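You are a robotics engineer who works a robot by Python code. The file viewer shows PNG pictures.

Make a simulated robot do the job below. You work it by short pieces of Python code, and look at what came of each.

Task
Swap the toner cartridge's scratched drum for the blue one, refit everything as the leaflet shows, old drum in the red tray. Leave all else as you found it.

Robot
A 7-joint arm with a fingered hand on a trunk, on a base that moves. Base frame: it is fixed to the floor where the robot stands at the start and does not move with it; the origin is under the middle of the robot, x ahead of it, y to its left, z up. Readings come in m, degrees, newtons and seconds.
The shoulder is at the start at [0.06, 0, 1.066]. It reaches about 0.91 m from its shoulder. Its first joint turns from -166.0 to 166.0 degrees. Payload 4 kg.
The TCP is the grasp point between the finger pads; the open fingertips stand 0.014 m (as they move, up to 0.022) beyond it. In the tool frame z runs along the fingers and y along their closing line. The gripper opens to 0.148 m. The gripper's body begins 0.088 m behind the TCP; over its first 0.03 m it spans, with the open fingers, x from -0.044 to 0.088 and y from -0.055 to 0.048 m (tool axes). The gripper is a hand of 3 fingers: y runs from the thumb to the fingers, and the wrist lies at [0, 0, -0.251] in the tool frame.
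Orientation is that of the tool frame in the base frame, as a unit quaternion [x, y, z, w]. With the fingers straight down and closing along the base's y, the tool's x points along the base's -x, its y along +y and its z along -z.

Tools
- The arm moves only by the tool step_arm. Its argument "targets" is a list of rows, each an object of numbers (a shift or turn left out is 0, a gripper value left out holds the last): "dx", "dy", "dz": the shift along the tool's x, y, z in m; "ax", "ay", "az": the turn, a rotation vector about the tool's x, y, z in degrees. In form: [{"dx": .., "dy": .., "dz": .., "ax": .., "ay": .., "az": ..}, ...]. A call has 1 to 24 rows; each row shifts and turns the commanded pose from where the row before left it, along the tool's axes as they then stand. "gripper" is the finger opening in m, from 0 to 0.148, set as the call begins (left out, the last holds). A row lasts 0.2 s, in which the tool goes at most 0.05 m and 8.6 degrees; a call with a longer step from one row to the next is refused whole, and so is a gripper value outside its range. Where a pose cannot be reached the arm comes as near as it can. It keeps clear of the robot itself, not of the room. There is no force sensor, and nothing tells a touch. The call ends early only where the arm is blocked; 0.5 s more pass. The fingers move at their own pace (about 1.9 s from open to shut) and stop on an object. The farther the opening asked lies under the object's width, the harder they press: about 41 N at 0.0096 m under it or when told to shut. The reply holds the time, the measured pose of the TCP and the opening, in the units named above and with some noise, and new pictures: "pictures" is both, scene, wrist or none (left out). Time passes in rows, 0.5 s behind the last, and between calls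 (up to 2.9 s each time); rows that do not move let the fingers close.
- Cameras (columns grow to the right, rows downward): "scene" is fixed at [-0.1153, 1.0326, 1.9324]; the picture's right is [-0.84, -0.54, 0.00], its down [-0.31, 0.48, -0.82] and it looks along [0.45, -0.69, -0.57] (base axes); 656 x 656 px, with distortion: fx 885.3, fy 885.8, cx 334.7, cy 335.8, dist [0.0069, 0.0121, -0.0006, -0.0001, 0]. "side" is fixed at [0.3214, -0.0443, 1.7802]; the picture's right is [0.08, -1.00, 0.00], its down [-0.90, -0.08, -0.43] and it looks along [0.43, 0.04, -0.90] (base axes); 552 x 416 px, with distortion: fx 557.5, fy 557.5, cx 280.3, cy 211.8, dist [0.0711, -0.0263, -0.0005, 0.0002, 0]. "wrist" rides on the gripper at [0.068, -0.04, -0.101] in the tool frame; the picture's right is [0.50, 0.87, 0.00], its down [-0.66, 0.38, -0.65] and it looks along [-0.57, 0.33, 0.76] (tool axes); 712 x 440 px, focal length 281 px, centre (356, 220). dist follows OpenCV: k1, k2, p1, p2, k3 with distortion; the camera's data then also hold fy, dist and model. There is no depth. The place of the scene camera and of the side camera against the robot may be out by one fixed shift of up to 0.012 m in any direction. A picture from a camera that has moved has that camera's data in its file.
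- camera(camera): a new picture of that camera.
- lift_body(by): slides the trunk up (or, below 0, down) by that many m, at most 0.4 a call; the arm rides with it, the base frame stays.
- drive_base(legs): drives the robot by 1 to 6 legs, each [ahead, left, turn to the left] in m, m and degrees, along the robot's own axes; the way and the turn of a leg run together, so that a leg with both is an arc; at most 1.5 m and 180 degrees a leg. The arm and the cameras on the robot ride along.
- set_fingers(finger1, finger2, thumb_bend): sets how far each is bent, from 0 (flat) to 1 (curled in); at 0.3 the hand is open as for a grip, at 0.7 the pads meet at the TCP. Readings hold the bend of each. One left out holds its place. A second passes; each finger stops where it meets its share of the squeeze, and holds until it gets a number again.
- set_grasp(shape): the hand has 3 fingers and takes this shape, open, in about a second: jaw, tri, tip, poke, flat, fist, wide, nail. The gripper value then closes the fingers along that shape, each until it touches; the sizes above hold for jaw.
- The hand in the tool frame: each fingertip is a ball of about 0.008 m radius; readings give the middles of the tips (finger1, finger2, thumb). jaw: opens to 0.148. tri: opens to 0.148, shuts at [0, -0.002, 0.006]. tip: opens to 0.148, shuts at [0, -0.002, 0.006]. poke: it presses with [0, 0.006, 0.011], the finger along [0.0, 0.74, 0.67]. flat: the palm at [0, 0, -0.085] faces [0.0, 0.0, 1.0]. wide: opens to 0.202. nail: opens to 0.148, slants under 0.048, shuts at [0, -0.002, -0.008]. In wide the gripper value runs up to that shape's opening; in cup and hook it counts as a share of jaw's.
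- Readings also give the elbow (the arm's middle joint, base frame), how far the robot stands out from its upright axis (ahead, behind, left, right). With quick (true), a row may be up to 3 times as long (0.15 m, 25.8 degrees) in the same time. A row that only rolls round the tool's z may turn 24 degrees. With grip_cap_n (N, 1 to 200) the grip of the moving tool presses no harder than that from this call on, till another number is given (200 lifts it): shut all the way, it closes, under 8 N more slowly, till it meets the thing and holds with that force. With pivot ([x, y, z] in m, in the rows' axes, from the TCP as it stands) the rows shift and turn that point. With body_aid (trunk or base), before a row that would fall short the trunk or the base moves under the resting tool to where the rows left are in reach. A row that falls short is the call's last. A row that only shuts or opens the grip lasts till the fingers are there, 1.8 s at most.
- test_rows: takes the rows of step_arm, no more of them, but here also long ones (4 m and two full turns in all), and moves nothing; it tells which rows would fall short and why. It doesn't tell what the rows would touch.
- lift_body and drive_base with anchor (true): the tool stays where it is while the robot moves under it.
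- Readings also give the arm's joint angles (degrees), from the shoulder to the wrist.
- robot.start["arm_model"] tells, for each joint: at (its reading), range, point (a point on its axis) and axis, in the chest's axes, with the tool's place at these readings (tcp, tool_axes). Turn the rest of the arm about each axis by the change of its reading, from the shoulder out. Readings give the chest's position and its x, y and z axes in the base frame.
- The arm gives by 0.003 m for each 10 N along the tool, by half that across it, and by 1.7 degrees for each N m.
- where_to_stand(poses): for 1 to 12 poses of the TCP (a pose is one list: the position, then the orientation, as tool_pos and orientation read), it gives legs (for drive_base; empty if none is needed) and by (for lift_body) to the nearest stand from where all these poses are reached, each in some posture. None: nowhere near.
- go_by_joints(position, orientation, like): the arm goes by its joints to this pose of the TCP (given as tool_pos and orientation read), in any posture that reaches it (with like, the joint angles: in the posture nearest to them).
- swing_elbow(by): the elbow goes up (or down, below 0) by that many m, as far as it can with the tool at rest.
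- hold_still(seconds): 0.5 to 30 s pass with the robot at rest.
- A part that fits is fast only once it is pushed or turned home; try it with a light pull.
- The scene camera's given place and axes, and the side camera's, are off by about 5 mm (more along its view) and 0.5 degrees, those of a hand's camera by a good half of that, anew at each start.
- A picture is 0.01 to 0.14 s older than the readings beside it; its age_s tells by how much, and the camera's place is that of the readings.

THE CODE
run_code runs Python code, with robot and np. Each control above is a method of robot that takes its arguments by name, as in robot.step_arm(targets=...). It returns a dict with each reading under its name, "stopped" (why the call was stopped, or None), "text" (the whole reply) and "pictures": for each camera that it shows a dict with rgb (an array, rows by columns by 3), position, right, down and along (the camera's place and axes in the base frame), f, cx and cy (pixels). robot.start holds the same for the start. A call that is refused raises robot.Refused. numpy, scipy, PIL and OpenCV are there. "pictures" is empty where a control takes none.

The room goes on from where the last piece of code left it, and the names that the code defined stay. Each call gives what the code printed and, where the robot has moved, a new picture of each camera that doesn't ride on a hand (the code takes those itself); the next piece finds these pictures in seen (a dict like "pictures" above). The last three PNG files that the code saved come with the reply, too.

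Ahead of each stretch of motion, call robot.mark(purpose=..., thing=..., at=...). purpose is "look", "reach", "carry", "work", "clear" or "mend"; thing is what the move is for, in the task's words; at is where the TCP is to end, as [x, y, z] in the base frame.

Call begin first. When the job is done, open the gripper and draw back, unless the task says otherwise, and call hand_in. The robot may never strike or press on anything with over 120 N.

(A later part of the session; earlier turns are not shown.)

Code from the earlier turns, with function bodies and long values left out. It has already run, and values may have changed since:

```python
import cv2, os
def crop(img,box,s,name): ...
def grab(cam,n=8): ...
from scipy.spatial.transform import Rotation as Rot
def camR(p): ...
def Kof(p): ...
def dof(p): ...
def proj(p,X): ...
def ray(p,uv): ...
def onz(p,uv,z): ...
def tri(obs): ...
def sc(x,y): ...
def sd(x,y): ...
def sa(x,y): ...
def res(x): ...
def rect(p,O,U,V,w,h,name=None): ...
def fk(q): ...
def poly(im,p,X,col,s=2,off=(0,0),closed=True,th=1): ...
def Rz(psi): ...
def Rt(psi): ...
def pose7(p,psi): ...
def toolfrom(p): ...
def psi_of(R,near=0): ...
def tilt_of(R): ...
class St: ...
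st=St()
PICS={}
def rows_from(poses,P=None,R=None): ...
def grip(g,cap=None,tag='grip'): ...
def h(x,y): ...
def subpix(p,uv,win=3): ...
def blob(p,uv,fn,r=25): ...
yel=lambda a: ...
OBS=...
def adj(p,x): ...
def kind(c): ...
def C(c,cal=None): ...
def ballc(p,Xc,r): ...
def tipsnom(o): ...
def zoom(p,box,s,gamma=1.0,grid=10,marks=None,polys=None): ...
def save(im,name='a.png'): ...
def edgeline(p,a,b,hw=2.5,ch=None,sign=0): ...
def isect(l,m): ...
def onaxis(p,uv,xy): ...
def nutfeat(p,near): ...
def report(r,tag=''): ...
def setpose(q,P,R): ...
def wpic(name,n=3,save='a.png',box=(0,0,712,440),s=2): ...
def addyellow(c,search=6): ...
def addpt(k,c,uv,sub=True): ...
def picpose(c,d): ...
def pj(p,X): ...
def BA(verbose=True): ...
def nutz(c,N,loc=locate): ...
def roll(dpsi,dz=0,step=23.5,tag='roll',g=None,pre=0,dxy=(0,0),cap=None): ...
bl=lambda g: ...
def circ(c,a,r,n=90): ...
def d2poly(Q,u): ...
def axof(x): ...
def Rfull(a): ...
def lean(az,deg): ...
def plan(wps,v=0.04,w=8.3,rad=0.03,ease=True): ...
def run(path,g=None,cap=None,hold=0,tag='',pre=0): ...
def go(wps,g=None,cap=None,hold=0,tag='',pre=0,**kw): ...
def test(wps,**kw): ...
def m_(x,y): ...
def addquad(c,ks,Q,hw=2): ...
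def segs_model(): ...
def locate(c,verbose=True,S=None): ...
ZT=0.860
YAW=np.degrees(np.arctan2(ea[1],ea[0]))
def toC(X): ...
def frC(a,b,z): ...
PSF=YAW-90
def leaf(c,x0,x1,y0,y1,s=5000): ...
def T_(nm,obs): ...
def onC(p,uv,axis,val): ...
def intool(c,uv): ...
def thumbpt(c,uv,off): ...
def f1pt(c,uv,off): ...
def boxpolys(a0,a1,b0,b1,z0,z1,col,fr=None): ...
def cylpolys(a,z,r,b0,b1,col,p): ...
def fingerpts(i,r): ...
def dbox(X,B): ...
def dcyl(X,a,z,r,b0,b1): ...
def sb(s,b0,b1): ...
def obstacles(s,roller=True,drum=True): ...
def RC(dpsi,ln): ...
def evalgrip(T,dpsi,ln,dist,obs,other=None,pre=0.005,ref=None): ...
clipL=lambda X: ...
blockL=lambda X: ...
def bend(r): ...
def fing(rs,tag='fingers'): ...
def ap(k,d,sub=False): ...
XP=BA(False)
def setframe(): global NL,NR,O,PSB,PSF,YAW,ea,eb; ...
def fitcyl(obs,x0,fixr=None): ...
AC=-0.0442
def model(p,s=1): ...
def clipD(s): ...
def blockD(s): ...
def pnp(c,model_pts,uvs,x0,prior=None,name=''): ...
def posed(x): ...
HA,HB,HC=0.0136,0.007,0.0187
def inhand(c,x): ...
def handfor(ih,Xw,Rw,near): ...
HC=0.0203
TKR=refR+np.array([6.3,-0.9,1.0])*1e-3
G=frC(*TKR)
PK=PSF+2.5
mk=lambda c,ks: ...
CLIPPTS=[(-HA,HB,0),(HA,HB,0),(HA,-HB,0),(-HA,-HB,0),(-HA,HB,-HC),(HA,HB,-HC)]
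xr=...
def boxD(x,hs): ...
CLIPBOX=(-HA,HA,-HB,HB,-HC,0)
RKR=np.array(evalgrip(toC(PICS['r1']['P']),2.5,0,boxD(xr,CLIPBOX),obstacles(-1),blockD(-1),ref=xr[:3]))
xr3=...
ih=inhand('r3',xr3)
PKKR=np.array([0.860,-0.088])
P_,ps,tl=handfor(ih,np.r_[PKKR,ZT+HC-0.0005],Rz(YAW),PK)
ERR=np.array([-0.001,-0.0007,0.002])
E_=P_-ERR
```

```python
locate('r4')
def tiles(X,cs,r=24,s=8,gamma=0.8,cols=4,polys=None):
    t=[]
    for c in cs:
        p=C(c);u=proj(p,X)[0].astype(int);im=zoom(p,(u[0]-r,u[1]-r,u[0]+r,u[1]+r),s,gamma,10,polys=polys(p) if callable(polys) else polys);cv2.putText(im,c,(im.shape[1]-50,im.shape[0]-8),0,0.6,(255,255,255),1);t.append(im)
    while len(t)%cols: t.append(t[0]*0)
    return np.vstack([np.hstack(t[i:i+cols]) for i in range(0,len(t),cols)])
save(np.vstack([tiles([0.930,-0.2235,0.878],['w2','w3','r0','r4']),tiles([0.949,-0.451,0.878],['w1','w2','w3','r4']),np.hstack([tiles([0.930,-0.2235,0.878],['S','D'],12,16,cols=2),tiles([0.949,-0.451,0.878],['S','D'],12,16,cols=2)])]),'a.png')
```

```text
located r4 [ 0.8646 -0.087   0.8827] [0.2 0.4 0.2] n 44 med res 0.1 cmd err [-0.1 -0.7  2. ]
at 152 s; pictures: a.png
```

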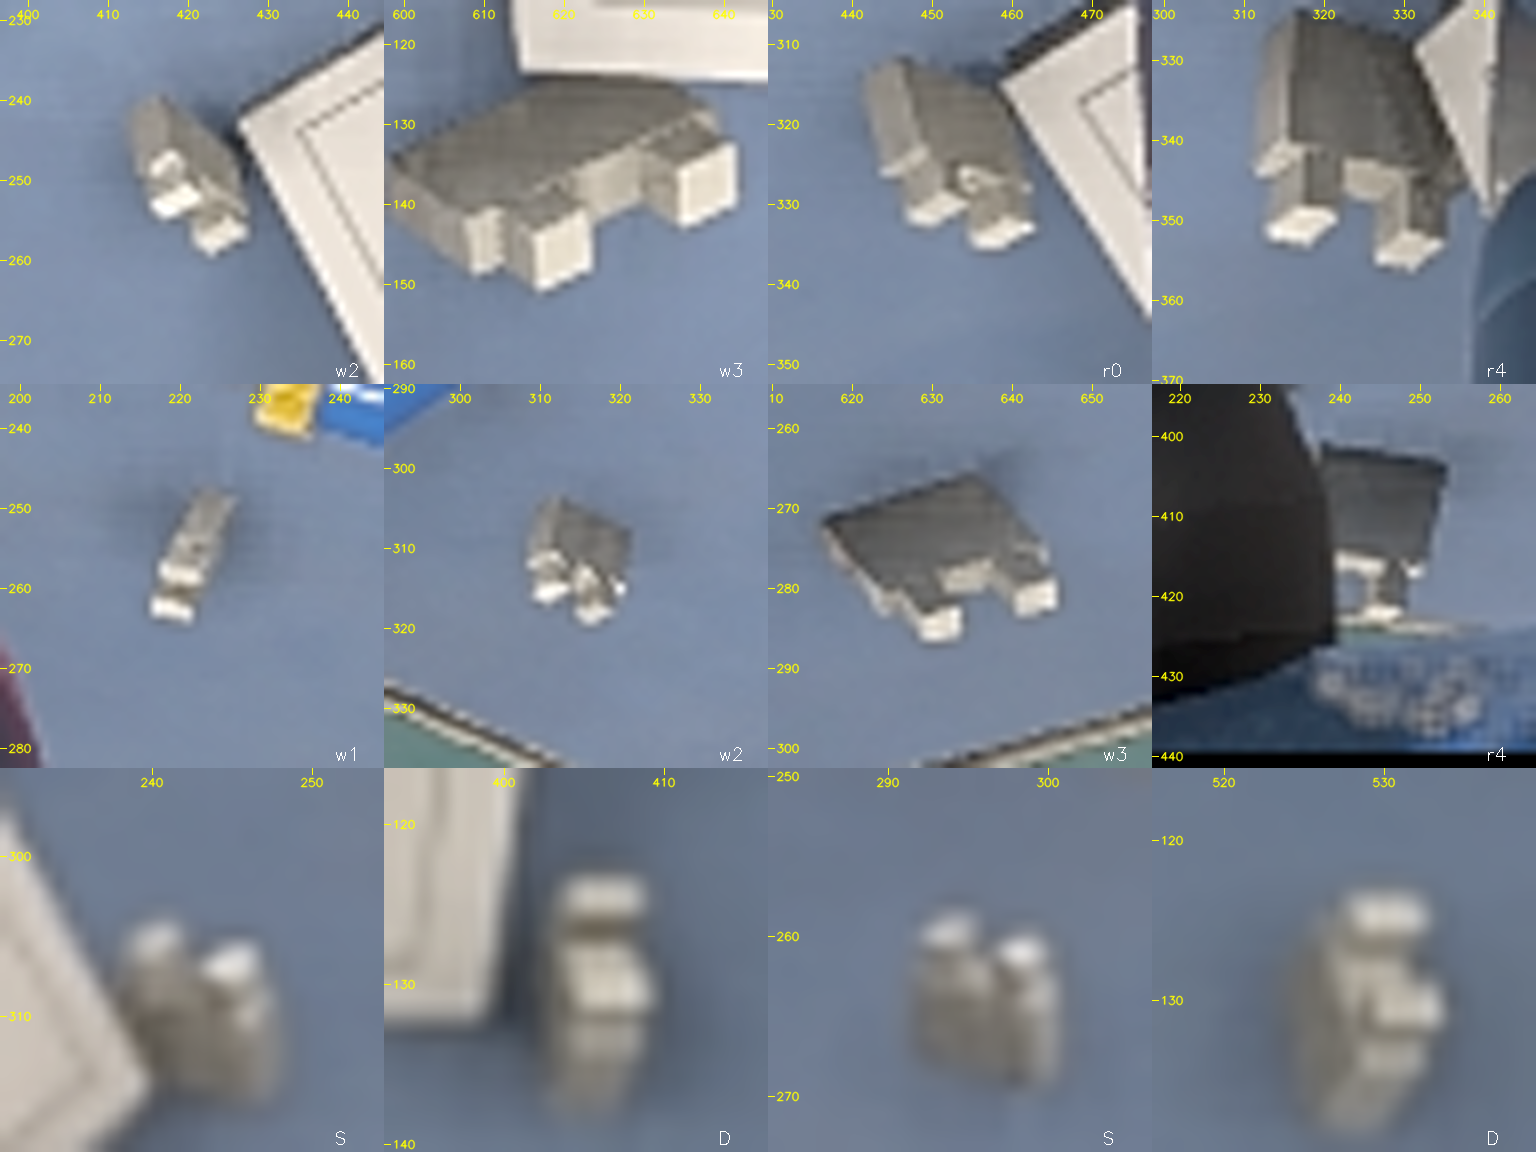

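```python
ap('s2LF',{'w2':(418.3,252.4),'w3':(619.8,145.9),'r0':(450.6,330.4),'r4':(317.2,350.8),'S':(244.8,306.7)})
ap('s2LB',{'w2':(423.8,256.5),'w3':(637.8,137.6),'r0':(458.6,333.5),'r4':(330.6,353.8),'S':(240.3,305.2),'D':(406.3,124.6)})
ap('s2RF',{'w2':(311,315.3),'w3':(631,284.3),'S':(298.3,261),'D':(531.2,130)})
ap('s2RB',{'w1':(219,262.7),'w2':(316.5,318.2),'w3':(643,281),'r4':(245.2,422),'S':(293.8,259.8),'D':(530.2,124.7)})
addyellow('r4');ap('leafRB',{'r0':(458.5,314.7)})
ap('labF',{'r0':(531,137)},True);ap('labB',{'r0':(552.7,155)},True);ap('studR',{'r0':(490.6,162.8)})
ap('nutPR',{'r0':(616.7,160),'r4':h(887,132),'k1':h(828,646),'l9':h(904,164)})
ap('kRa',{'r0':(335.8,151),'r1':(329.8,179),'D4':(341,231.5)});ap('kRb',{'r0':(365.5,194.3),'r1':(364.7,225),'D4':(349.7,216.5),'S3':(293,348.7)})
ap('labF',{'r1':proj(C('r1'),XP['labF'])[0]},True);ap('labB',{'r1':proj(C('r1'),XP['labB'])[0]},True)
XP=BA(False);setframe()
for k in ['s2LF','s2LB','s2RF','s2RB','nutPR','kRa','kRb','kLFo','kLBi','studR','studL']:
    print(k,XP[k],toC(XP[k]),{c:tuple((proj(C(c),XP[k])[0]-u).round(1).tolist()) for c,u in OBS[k].items()})
print('notch floor',tri([(C('w3'),(625.5,137)),(C('r4'),(326,344.8))]))
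```

```text
w [-0.78 -2.56 -1.92] [ 0.04  0.29 -0.14] +- [0.22 0.62 0.74] [0.06 0.06 0.06]
S [ 0.94 13.1   0.44] [-0.37 -0.14  0.2 ] +- [5.47 6.34 5.72] [0.19 0.17 0.23]
D [-5.71  6.06  7.69] [0.35 0.02 0.12] +- [4.51 5.49 2.74] [0.32 0.25 0.1 ]
[0.7439 0.005  0.    ] 4.482278761355313
s2LF [ 0.9258 -0.2261  0.8809] [ 0.1633 -0.2445  0.8809] {'w2': (0.3, 0.3), 'w3': (-0.2, 0.2), 'r0': (-0.1, 0.2), 'r4': (0.3, -0.2), 'S': (0.1, 0.0)}
s2LB [ 0.9382 -0.2251  0.8809] [ 0.1757 -0.2445  0.8809] {'w2': (0.2, 0.5), 'w3': (-0.2, 0.3), 'r0': (-0.1, -0.0), 'r4': (0.3, -0.1), 'S': (-0.1, 0.1), 'D': (-0.1, 0.1)}
s2RF [ 0.9441 -0.4557  0.8805] [ 0.1637 -0.4749  0.8805] {'w2': (0.3, 0.1), 'w3': (-0.1, 0.0), 'S': (-0.1, -0.0), 'D': (0.2, 0.2)}
s2RB [ 0.9564 -0.4548  0.8808] [ 0.1759 -0.475   0.8808] {'w1': (0.2, -0.4), 'w2': (0.2, 0.1), 'w3': (-0.2, 0.2), 'r4': (0.2, 0.1), 'S': (-0.0, -0.2), 'D': (0.1, -0.1)}
nutPR [ 0.8536 -0.0224  0.8729] [ 0.1072 -0.0358  0.8729] {'r0': (0.1, -0.3), 'r4': (-0.1, 0.2), 'k1': (0.4, -0.0), 'l9': (0.0, 0.0)}
kRa [ 0.695  -0.1098  0.9102] [-0.0577 -0.1106  0.9102] {'r0': (-0.1, -0.5), 'r1': (0.1, 0.3), 'D4': (0.5, -0.1)}
kRb [ 0.724  -0.1227  0.9082] [-0.0298 -0.1257  0.9082] {'r0': (0.2, 0.2), 'r1': (-0.1, -0.1), 'D4': (-0.1, 0.3), 'S3': (0.1, -0.0)}
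kLFo [0.6765 0.1251 0.9101] [-0.0577  0.125   0.9101] {'k0': (0.1, -0.1), 'k1': (0.1, 0.1)}
kLBi [0.7047 0.1138 0.9106] [-0.0306  0.1116  0.9106] {'k0': (-0.2, 0.2), 'k1': (-0.2, -0.2)}
studR [ 0.7494 -0.0666  0.9261] [-0.     -0.0717  0.9261] {'w2': (0.2, 0.4), 'w3': (0.1, -0.1), 'w4': (0.0, 0.2), 'l0': (-0.0, 0.4), 'm2': (-0.3, -0.1), 'm1': (0.3, 0.6), 'r0': (-0.0, 0.5)}
studL [0.7383 0.0765 0.9263] [0.     0.0717 0.9263] {'n6': (0.2, -0.7), 'm3': (0.1, -0.4), 'n2': (-0.7, -0.4), 'l0': (-0.4, 0.2), 'm1': (0.1, -0.5), 'c0': (0.3, 0.5)}
notch floor (array([ 0.9332, -0.2247,  0.8749]), [array([-0.5,  0.3]), array([0.4, 0.1])])
at 152 s; pictures: none, as the robot has not moved
```

```python
ZR=0.900
def lean_target(axis_pt,off,ln):
    """TCP (cartridge frame) for a grip whose ball plane passes the axis; off = axis' place along tool y"""
    R=RC(0,ln);return axis_pt-R@np.array([0,off,0.007])
rollD=lambda X:dcyl(X,AC,ZR,0.006,-0.096,0.096)
TRO=lean_target(np.array([AC,0,ZR+0.0003]),-0.0005,6)
RRO=np.array(evalgrip(TRO,0,6,rollD,obstacles(1,roller=False),pre=0.008,ref=np.array([AC,0,ZR])))
G=frC(*TRO);TLR=lean(180+YAW,6);ERR=np.array([-0.0004,-0.0008,0.0018])
robot.mark(purpose="reach",thing="black roller in the cartridge",at=list(map(float,G)))
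go([((st.P[0],st.P[1],0.955),st.psi,0.022,st.tl),((G[0]+0.01,G[1]-0.006,0.962),PSF,None,TLR),(G-ERR+[0,0,0.024],PSF,0.015,TLR)],g=0.044,cap=10,pre=1,rad=0.025)
_=wpic('o0');locate('o0');print((toC(PICS['o0']['P'])-TRO)*1000)
p=C('o0');save(zoom(p,(220,0,520,330),4,0.7,20,polys=cylpolys(AC,ZR,0.006,-0.096,0.05,(255,0,0),p)+cylpolys(AC,0.882,0.012,-0.097,0.05,(255,255,0),p)),'b.png')
```

```text
T [-0.2  0.   7.3] dpsi 0 lean 6 
   f0 r 21.9 (touch 26.9) ball [11.4 19.   1.5] hop 1.9 drum 3.4
   f1 r 21.9 (touch 26.9) ball [ 11.4 -19.    1.5] hop 1.9 drum 3.4
   f2 r 12.0 (touch 14.5) ball [-11.4  -0.   -0.9] drum 1.4
 (12 rows) t 155.5 stop None P [0.699  0.0017 0.9319] psi -85.47 tilt [5.86 0.51] err mm [-1.  -0.6  2.4] fk err [-0.2  0.5  3.4] open 0.0431
   J [-4.8, 12.1, 28.4, 125.6, -13.4, 39.1, 38.2] tips [[0.0256, 0.0154, 0.0053], [-0.0246, 0.0157, 0.0058], [-0.0002, -0.0302, 0.0058]] chest z 1.0667
  located o0 [0.6997 0.0013 0.9317] [ 0.7 -0.4 -0.2] n 89 med res 0.1 cmd err [-0.3 -1.   2.2]
[ 0.0978 -0.1687 24.36  ]
at 156 s; pictures: scene, side, a.png, b.png
```

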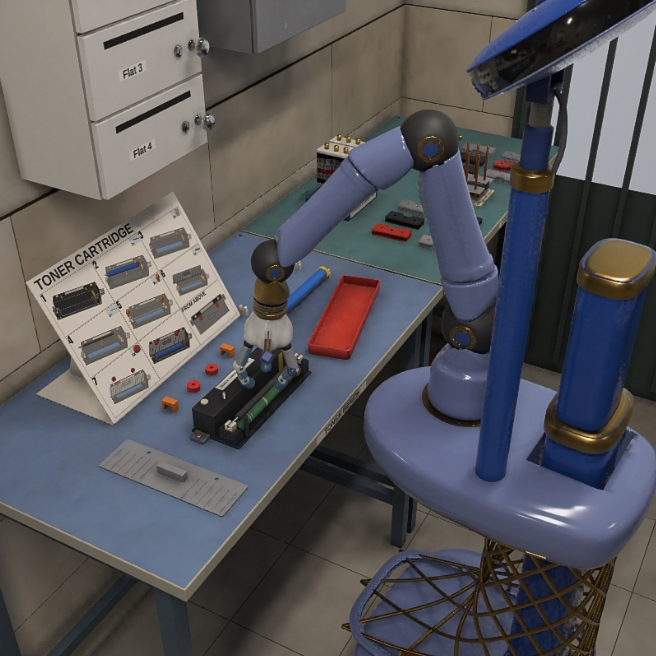

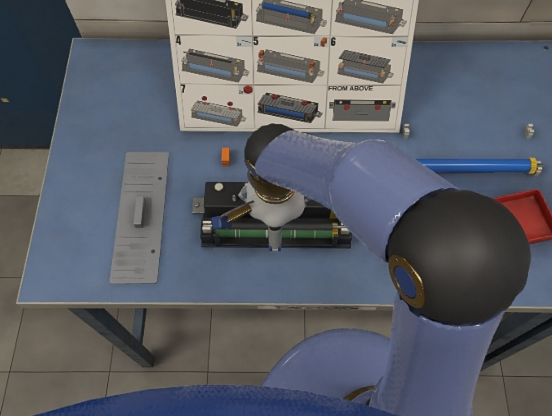

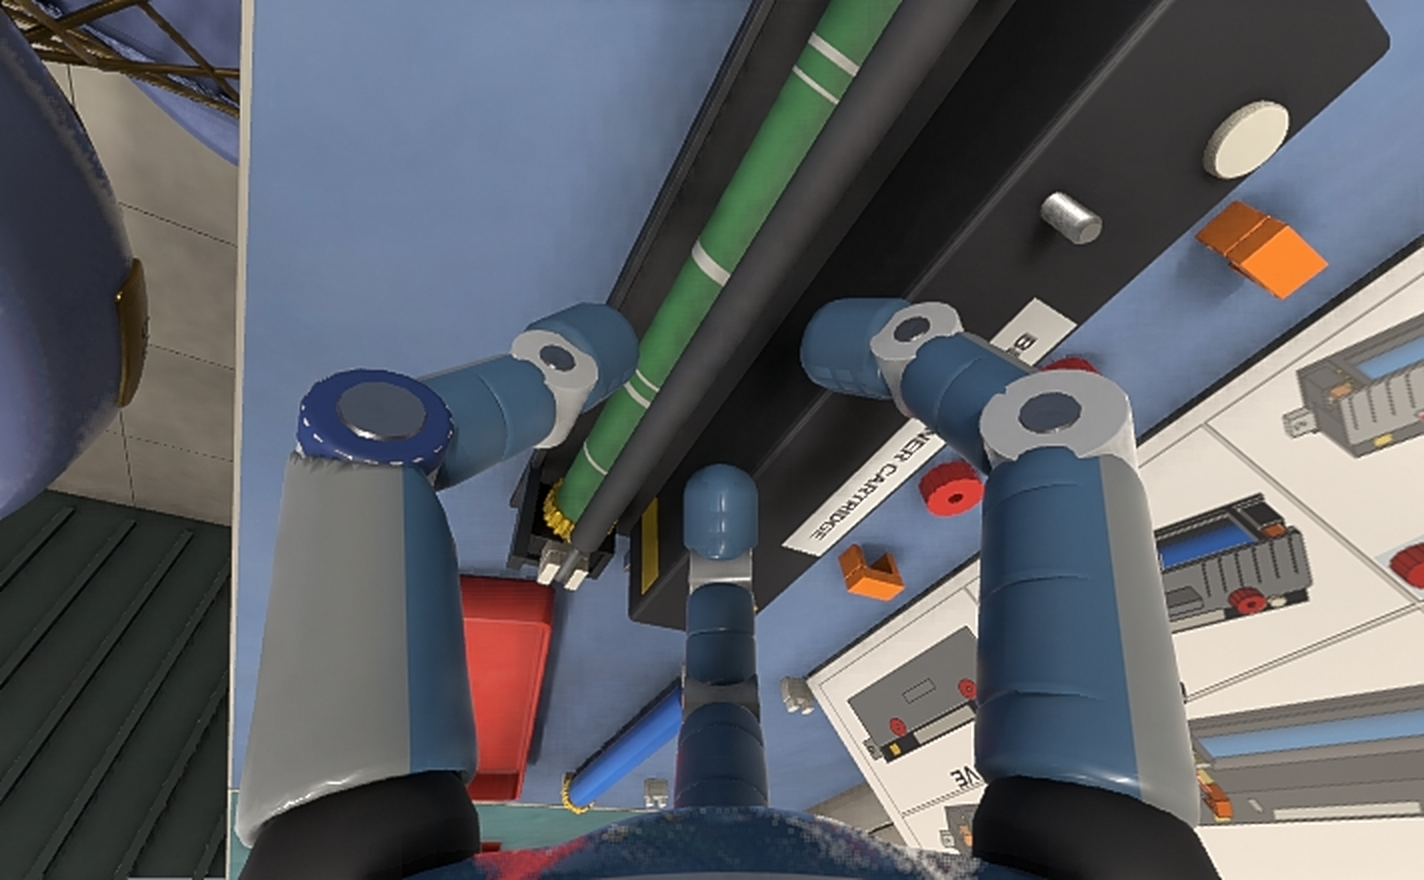

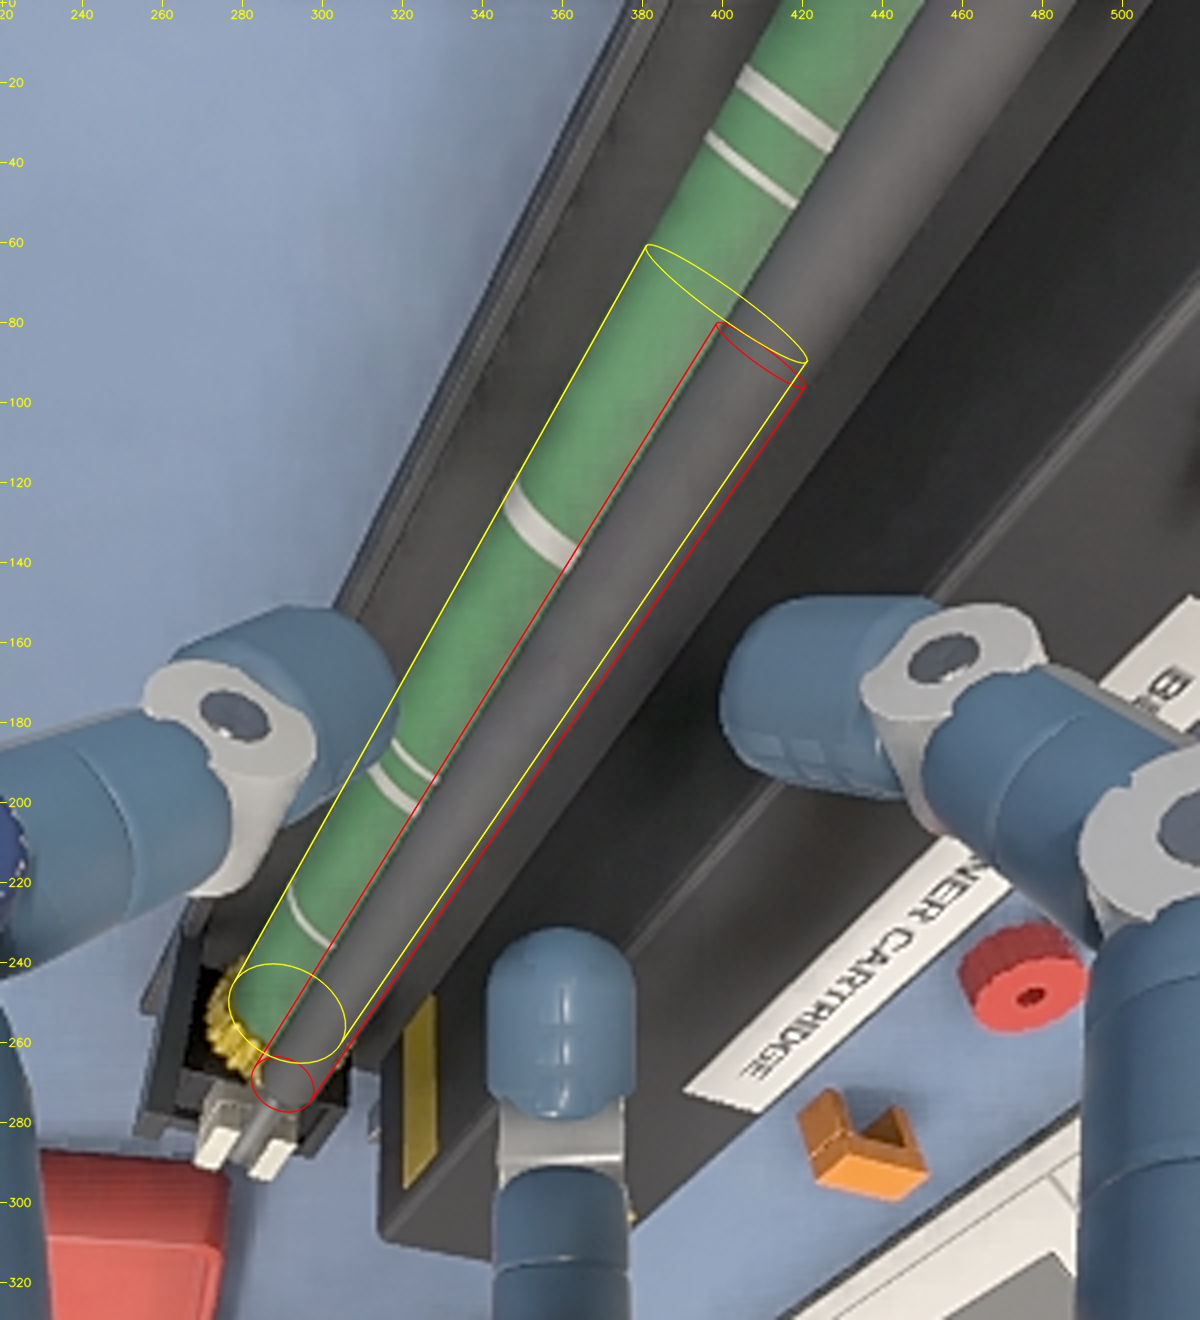

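```python
go([(G-ERR+[0,0,-0.0005],PSF,0.008,TLR)])
_=wpic('o1',save=None);locate('o1');print((toC(PICS['o1']['P'])-TRO)*1000)
fing(np.array([0.0195,0.0195,0.011]))
_=wpic('o2',save=None);locate('o2')
RS=np.array([0.1696,-0.3597,0.8773])
robot.mark(purpose="carry",thing="black roller, to the spare rests",at=list(map(float,frC(*RS)+[0,0,0.007])))
go([(st.P+[0,0,0.008],PSF,0.003,TLR),(st.P+[0,0,0.03],PSF,0.008,TLR)],rad=0.001)
_=wpic('o3');locate('o3')
save(np.hstack([zoom(C(c),(260,0,500,300),3,0.7,20) for c in ('o2','o3')]),'b.png')
```

```text
(5 rows) t 156.8 stop None P [0.699  0.0017 0.9075] psi -85.41 tilt [5.85 0.57] err mm [-1.  -0.6  2.5] fk err [-0.   0.6  3.6] open 0.0431
   J [-6.5, 15.3, 26.9, 126.9, -16.7, 35.2, 41.3] tips [[0.0256, 0.0154, 0.0053], [-0.0246, 0.0157, 0.0058], [-0.0002, -0.0302, 0.0058]] chest z 1.0667
  located o1 [0.7002 0.0017 0.9076] [ 1.2 -0.   0.1] n 90 med res 0.12 cmd err [ 0.2 -0.6  2.6]
[0.6058 0.1819 0.3087]
fingers t 158.0 stop None P [0.6995 0.0014 0.9073] psi -85.40 tilt [5.92 0.62] err mm [-0.5 -0.9  2.3] fk err [0.5 0.1 2.8] open 0.0152
   J [-6.5, 15.4, 26.8, 126.9, -16.8, 35.1, 41.2] tips [[0.017, 0.0102, 0.0071], [-0.0179, 0.0116, 0.0054], [0.0003, -0.0135, 0.0071]] chest z 1.0667
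   bend [0.63, 0.63, 0.68] r [19.822  21.3014 13.5   ] asked [19.5 19.5 11. ]
  located o2 [0.7006 0.0013 0.9075] [ 1.1 -0.1  0.1] n 92 med res 0.13 cmd err [ 0.6 -1.   2.5]
 (7 rows) t 159.7 stop None P [0.6986 0.0009 0.9377] psi -85.38 tilt [5.92 0.61] err mm [-1.3 -1.4  2.7] fk err [-0.6 -1.1  2.6] open 0.016
   J [-4.6, 11.3, 28.3, 125.4, -12.5, 40.0, 37.1] tips [[0.0196, 0.0129, 0.0062], [-0.0174, 0.0124, 0.0057], [0.0, -0.011, 0.0049]] chest z 1.0667
  located o3 [0.6996 0.0002 0.9373] [ 1.  -0.7 -0.5] n 89 med res 0.08 cmd err [-0.4 -2.1  2.2]
at 160 s; pictures: scene, side, a.png, b.png
```

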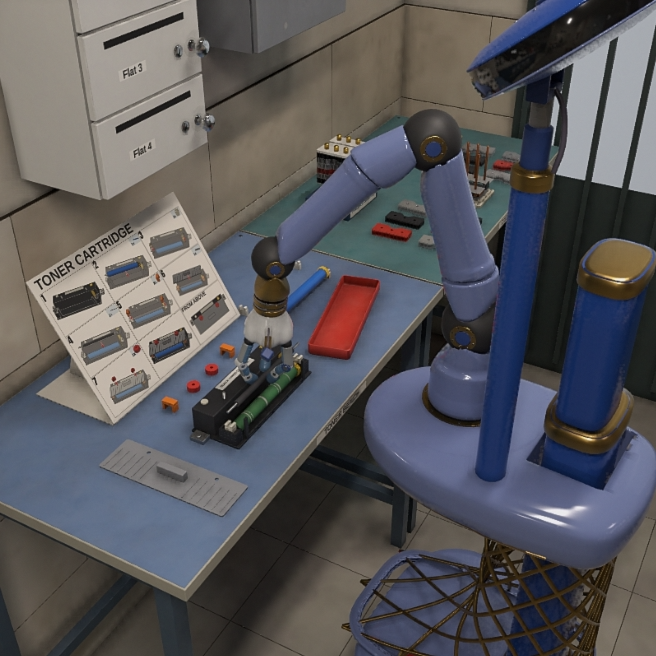

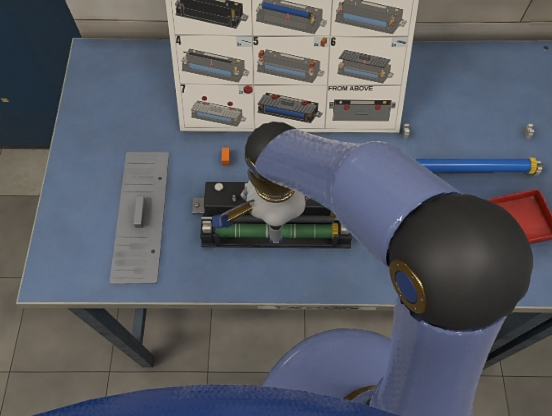

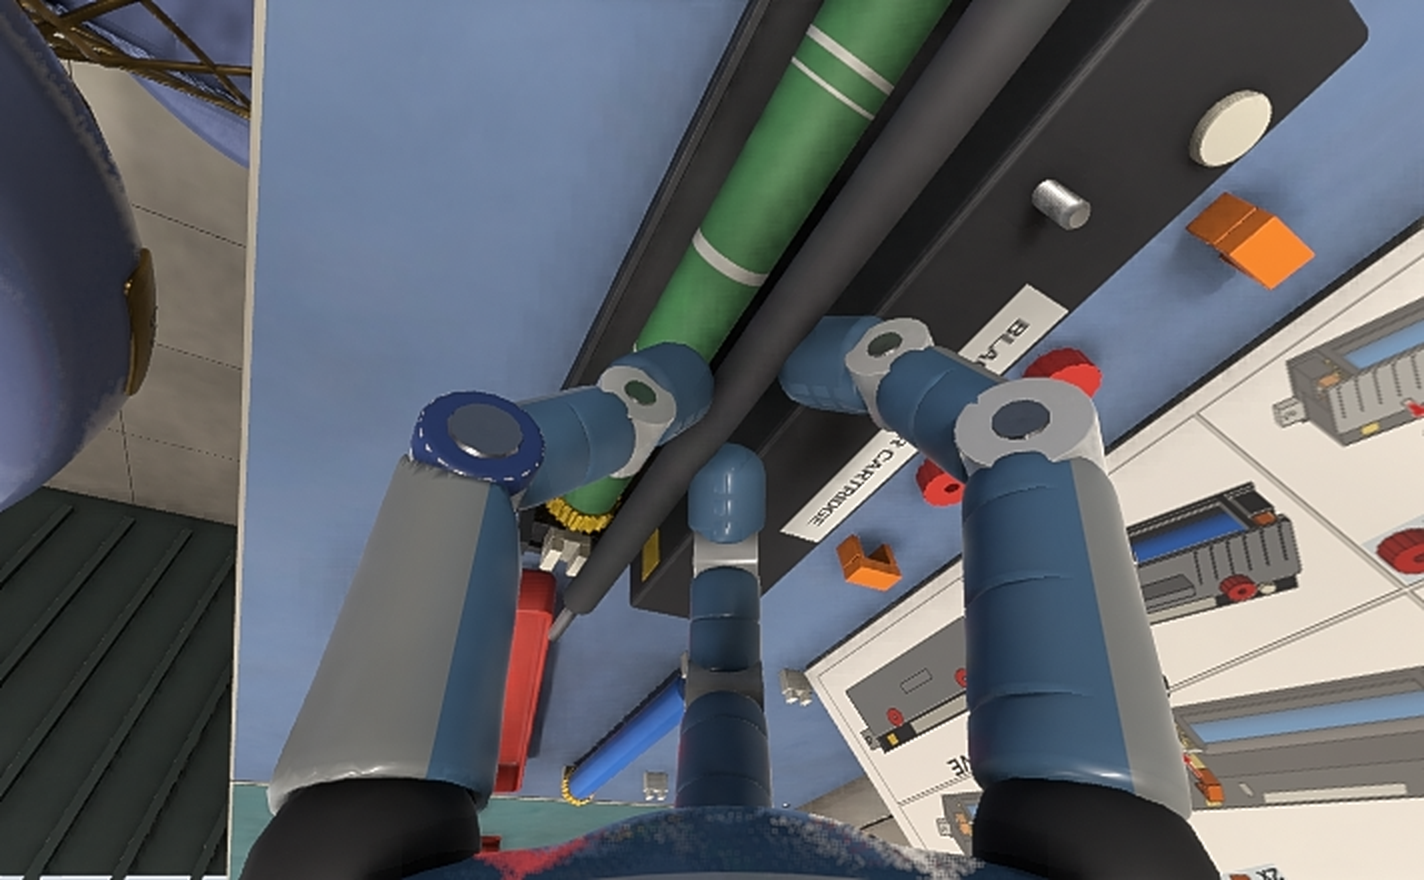

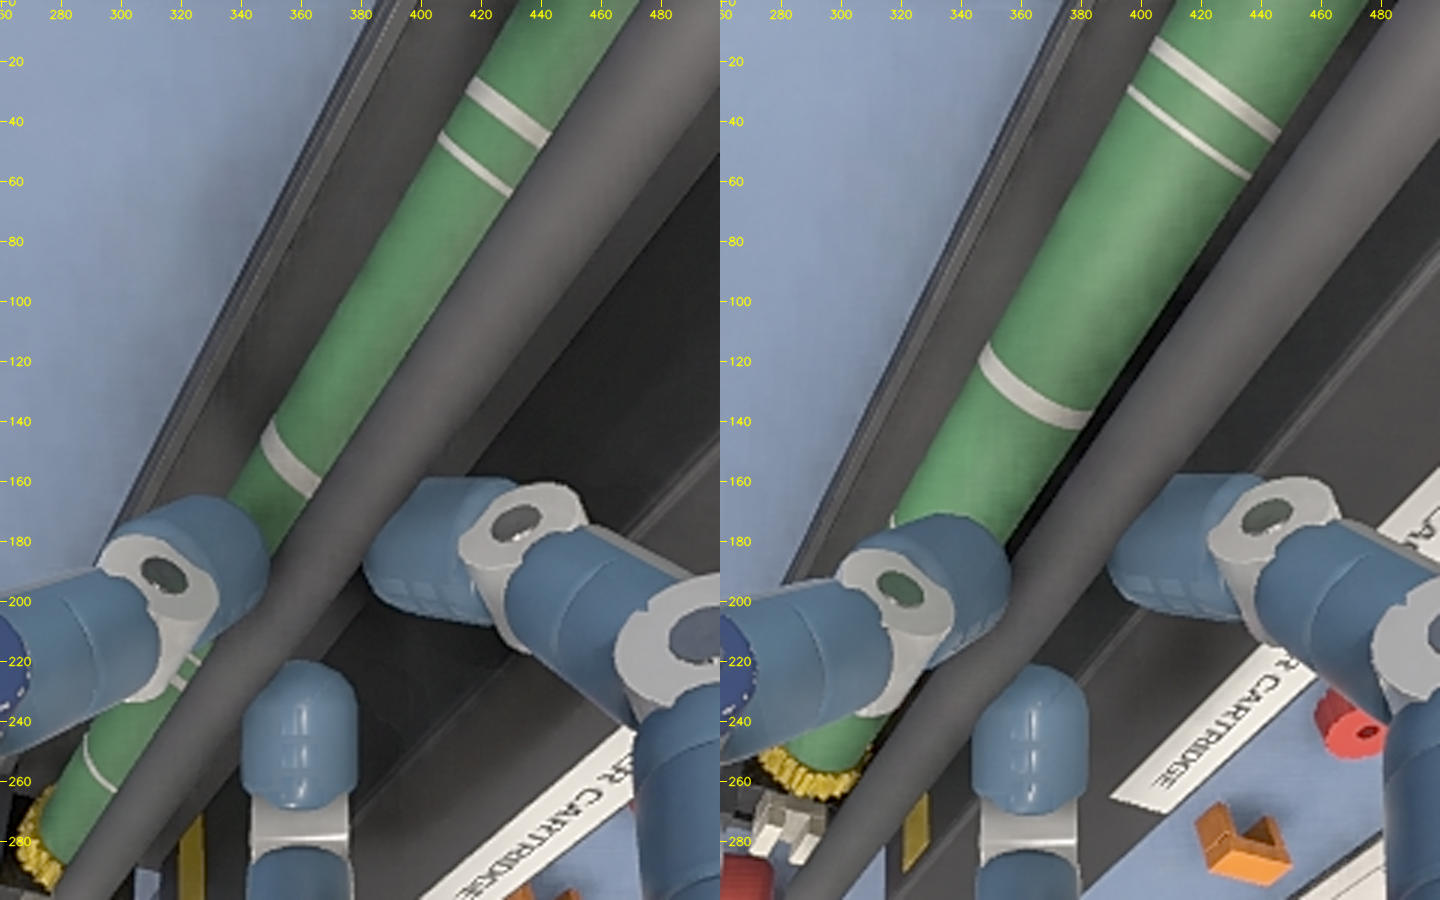

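```python
G=frC(RS[0]-0.003,RS[1]-0.0012,RS[2]+0.0075)
test([((0.715,-0.03,0.962),PSF,0.02,TLR),((G[0],G[1],0.958),PSF,None,TLR),(G+[0,0,0.0],PSF,0.015,TLR)])
go([((0.708,-0.012,0.962),PSF,0.02,TLR),((G[0],G[1],0.958),PSF,0.035,TLR),(G+[0,0,0.016],PSF,0.015,TLR)],rad=0.03)
_=wpic('o4');S6=grab('scene',8);PICS['S6']=S6;D6=grab('side',8);PICS['D6']=D6
save(zoom(S6,(225,235,325,330),10,0.8),'b.png');save(zoom(D6,(390,95,552,160),9,0.8),'c.png')
```

```text
every row is in reach
fingertips at the last pose, as now bent (base frame): [[0.95, -0.321, 0.882], [0.953, -0.359, 0.882], [0.928, -0.343, 0.881]]
 (18 rows) t 163.8 stop None P [ 0.9384 -0.3417  0.9024] psi -85.41 tilt [5.92 0.59] err mm [0.2 0.1 1.6] fk err [ 1.  -0.1  2.6] open 0.0136
   J [26.9, 45.8, 16.2, 74.6, -11.4, 55.6, -14.3] tips [[0.019, 0.01, 0.0061], [-0.0184, 0.0107, 0.005], [0.0007, -0.0124, 0.0061]] chest z 1.0663
at 164 s; pictures: scene, side, a.png, b.png, c.png
```

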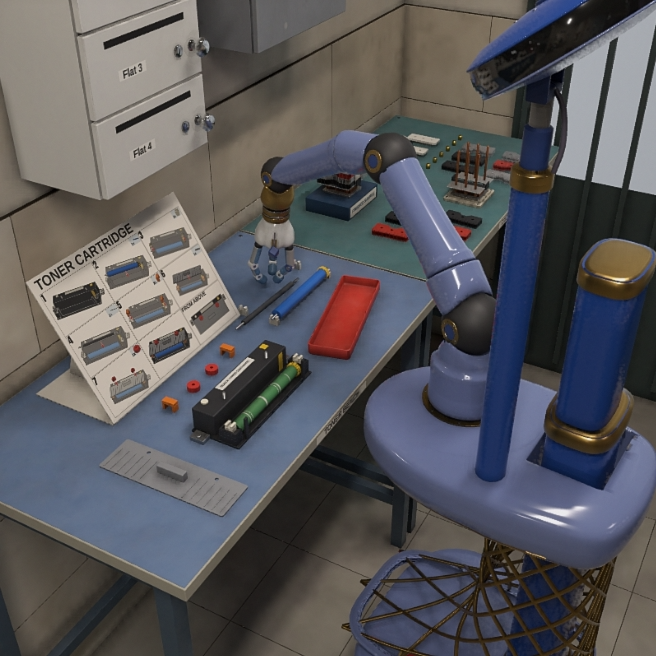

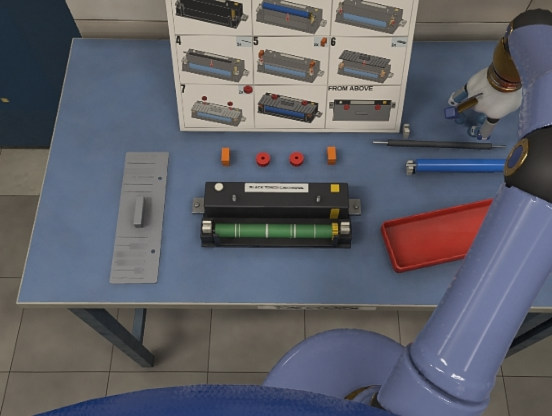

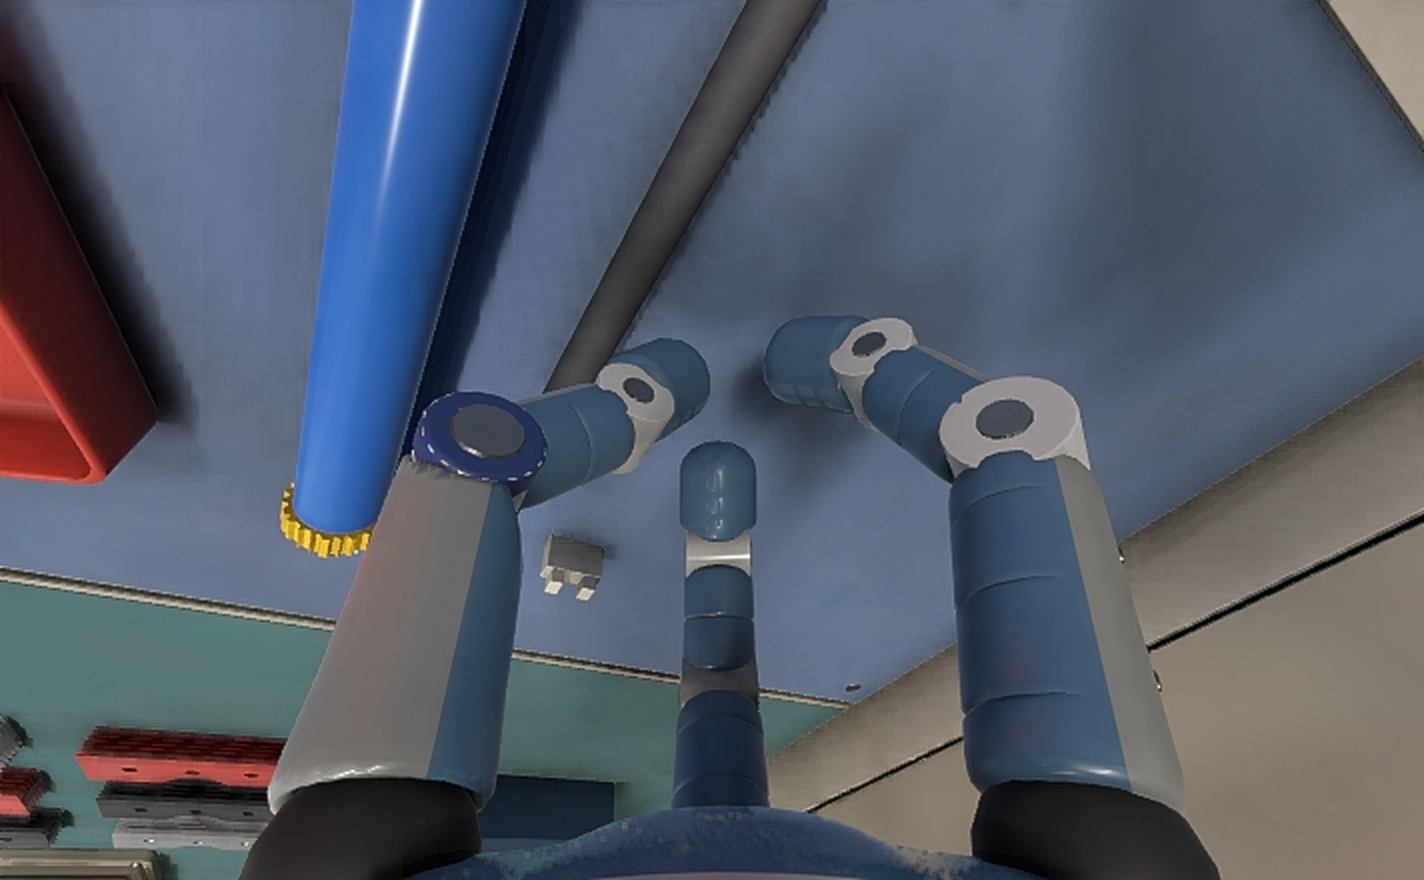

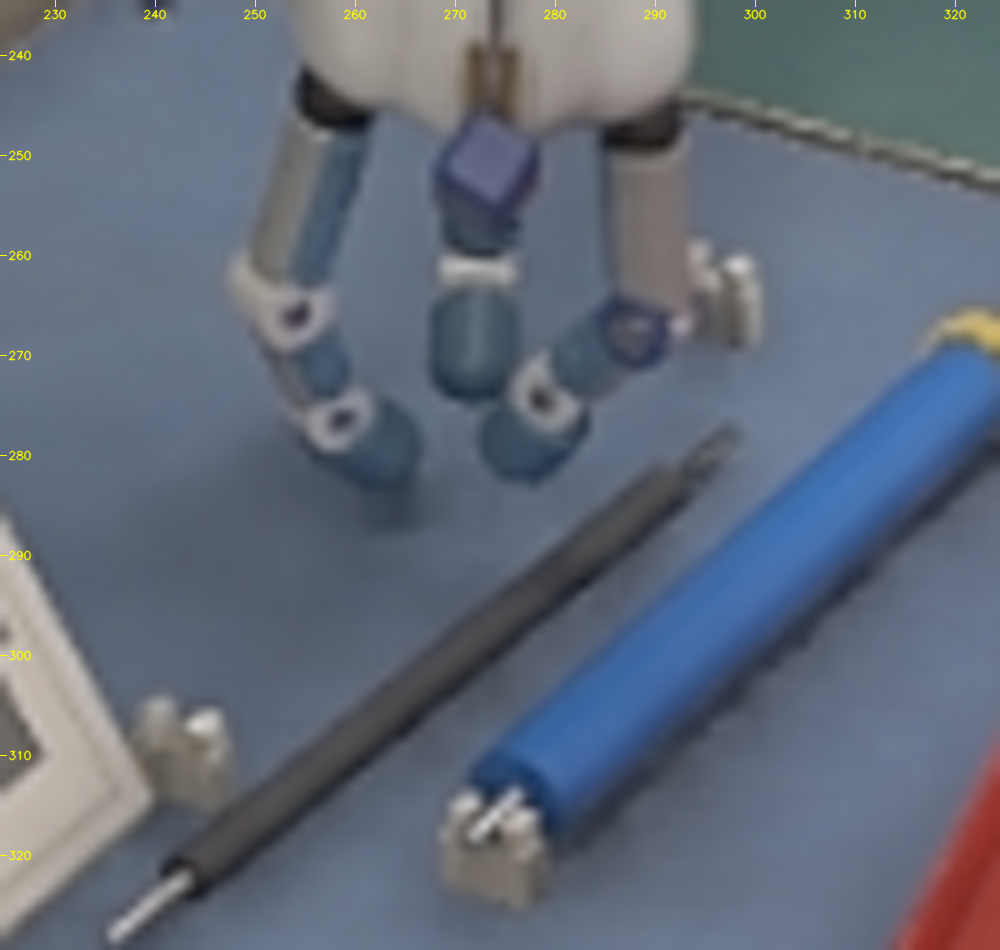

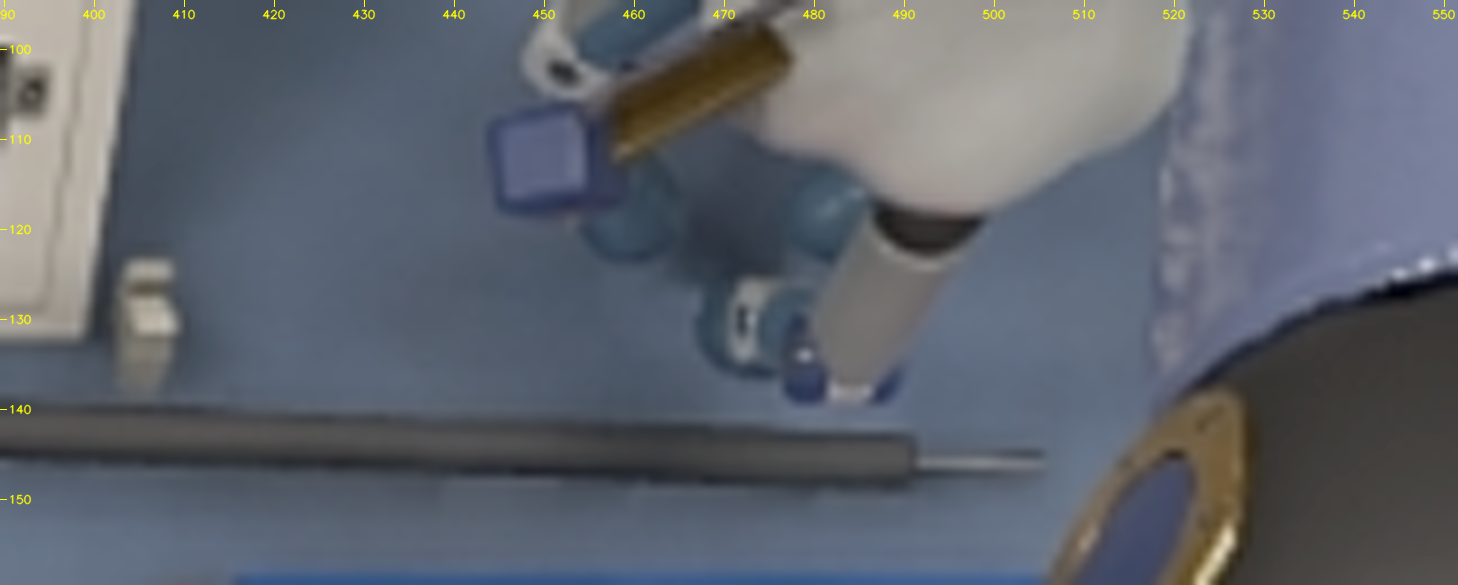

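```python
S7=grab('scene',8);PICS['S7']=S7;D7=grab('side',8);PICS['D7']=D7
print(np.abs(S7['rgb'].astype(float)-S6['rgb'])[270:330,230:300].max())
save(np.hstack([zoom(D7,(360,125,520,185),6,0.8),zoom(S7,(215,400,251,436),10,0.7,5)]),'b.png')
def blk(p,s,zt=0.904): return boxpolys(AC-0.0076,AC+0.0076,s*0.1115,s*0.1255,0.8915,zt,(0,255,255))
t=[]
for c,s in (('k5',1),('r3',-1),('o3',-1),('o1',-1)):
    p=C(c);u=proj(p,frC(AC,s*0.1186,0.898))[0].astype(int);r=32 if c[0]!='o' else 20
    t.append(zoom(p,(u[0]-r,u[1]-r,u[0]+r,u[1]+r),640//(2*r),0.7,5,polys=blk(p,s)))
save(np.vstack([np.hstack(t[:2]),np.hstack(t[2:])]),'a.png')
```

```text
2.0
at 164 s; pictures: b.png, a.png
```

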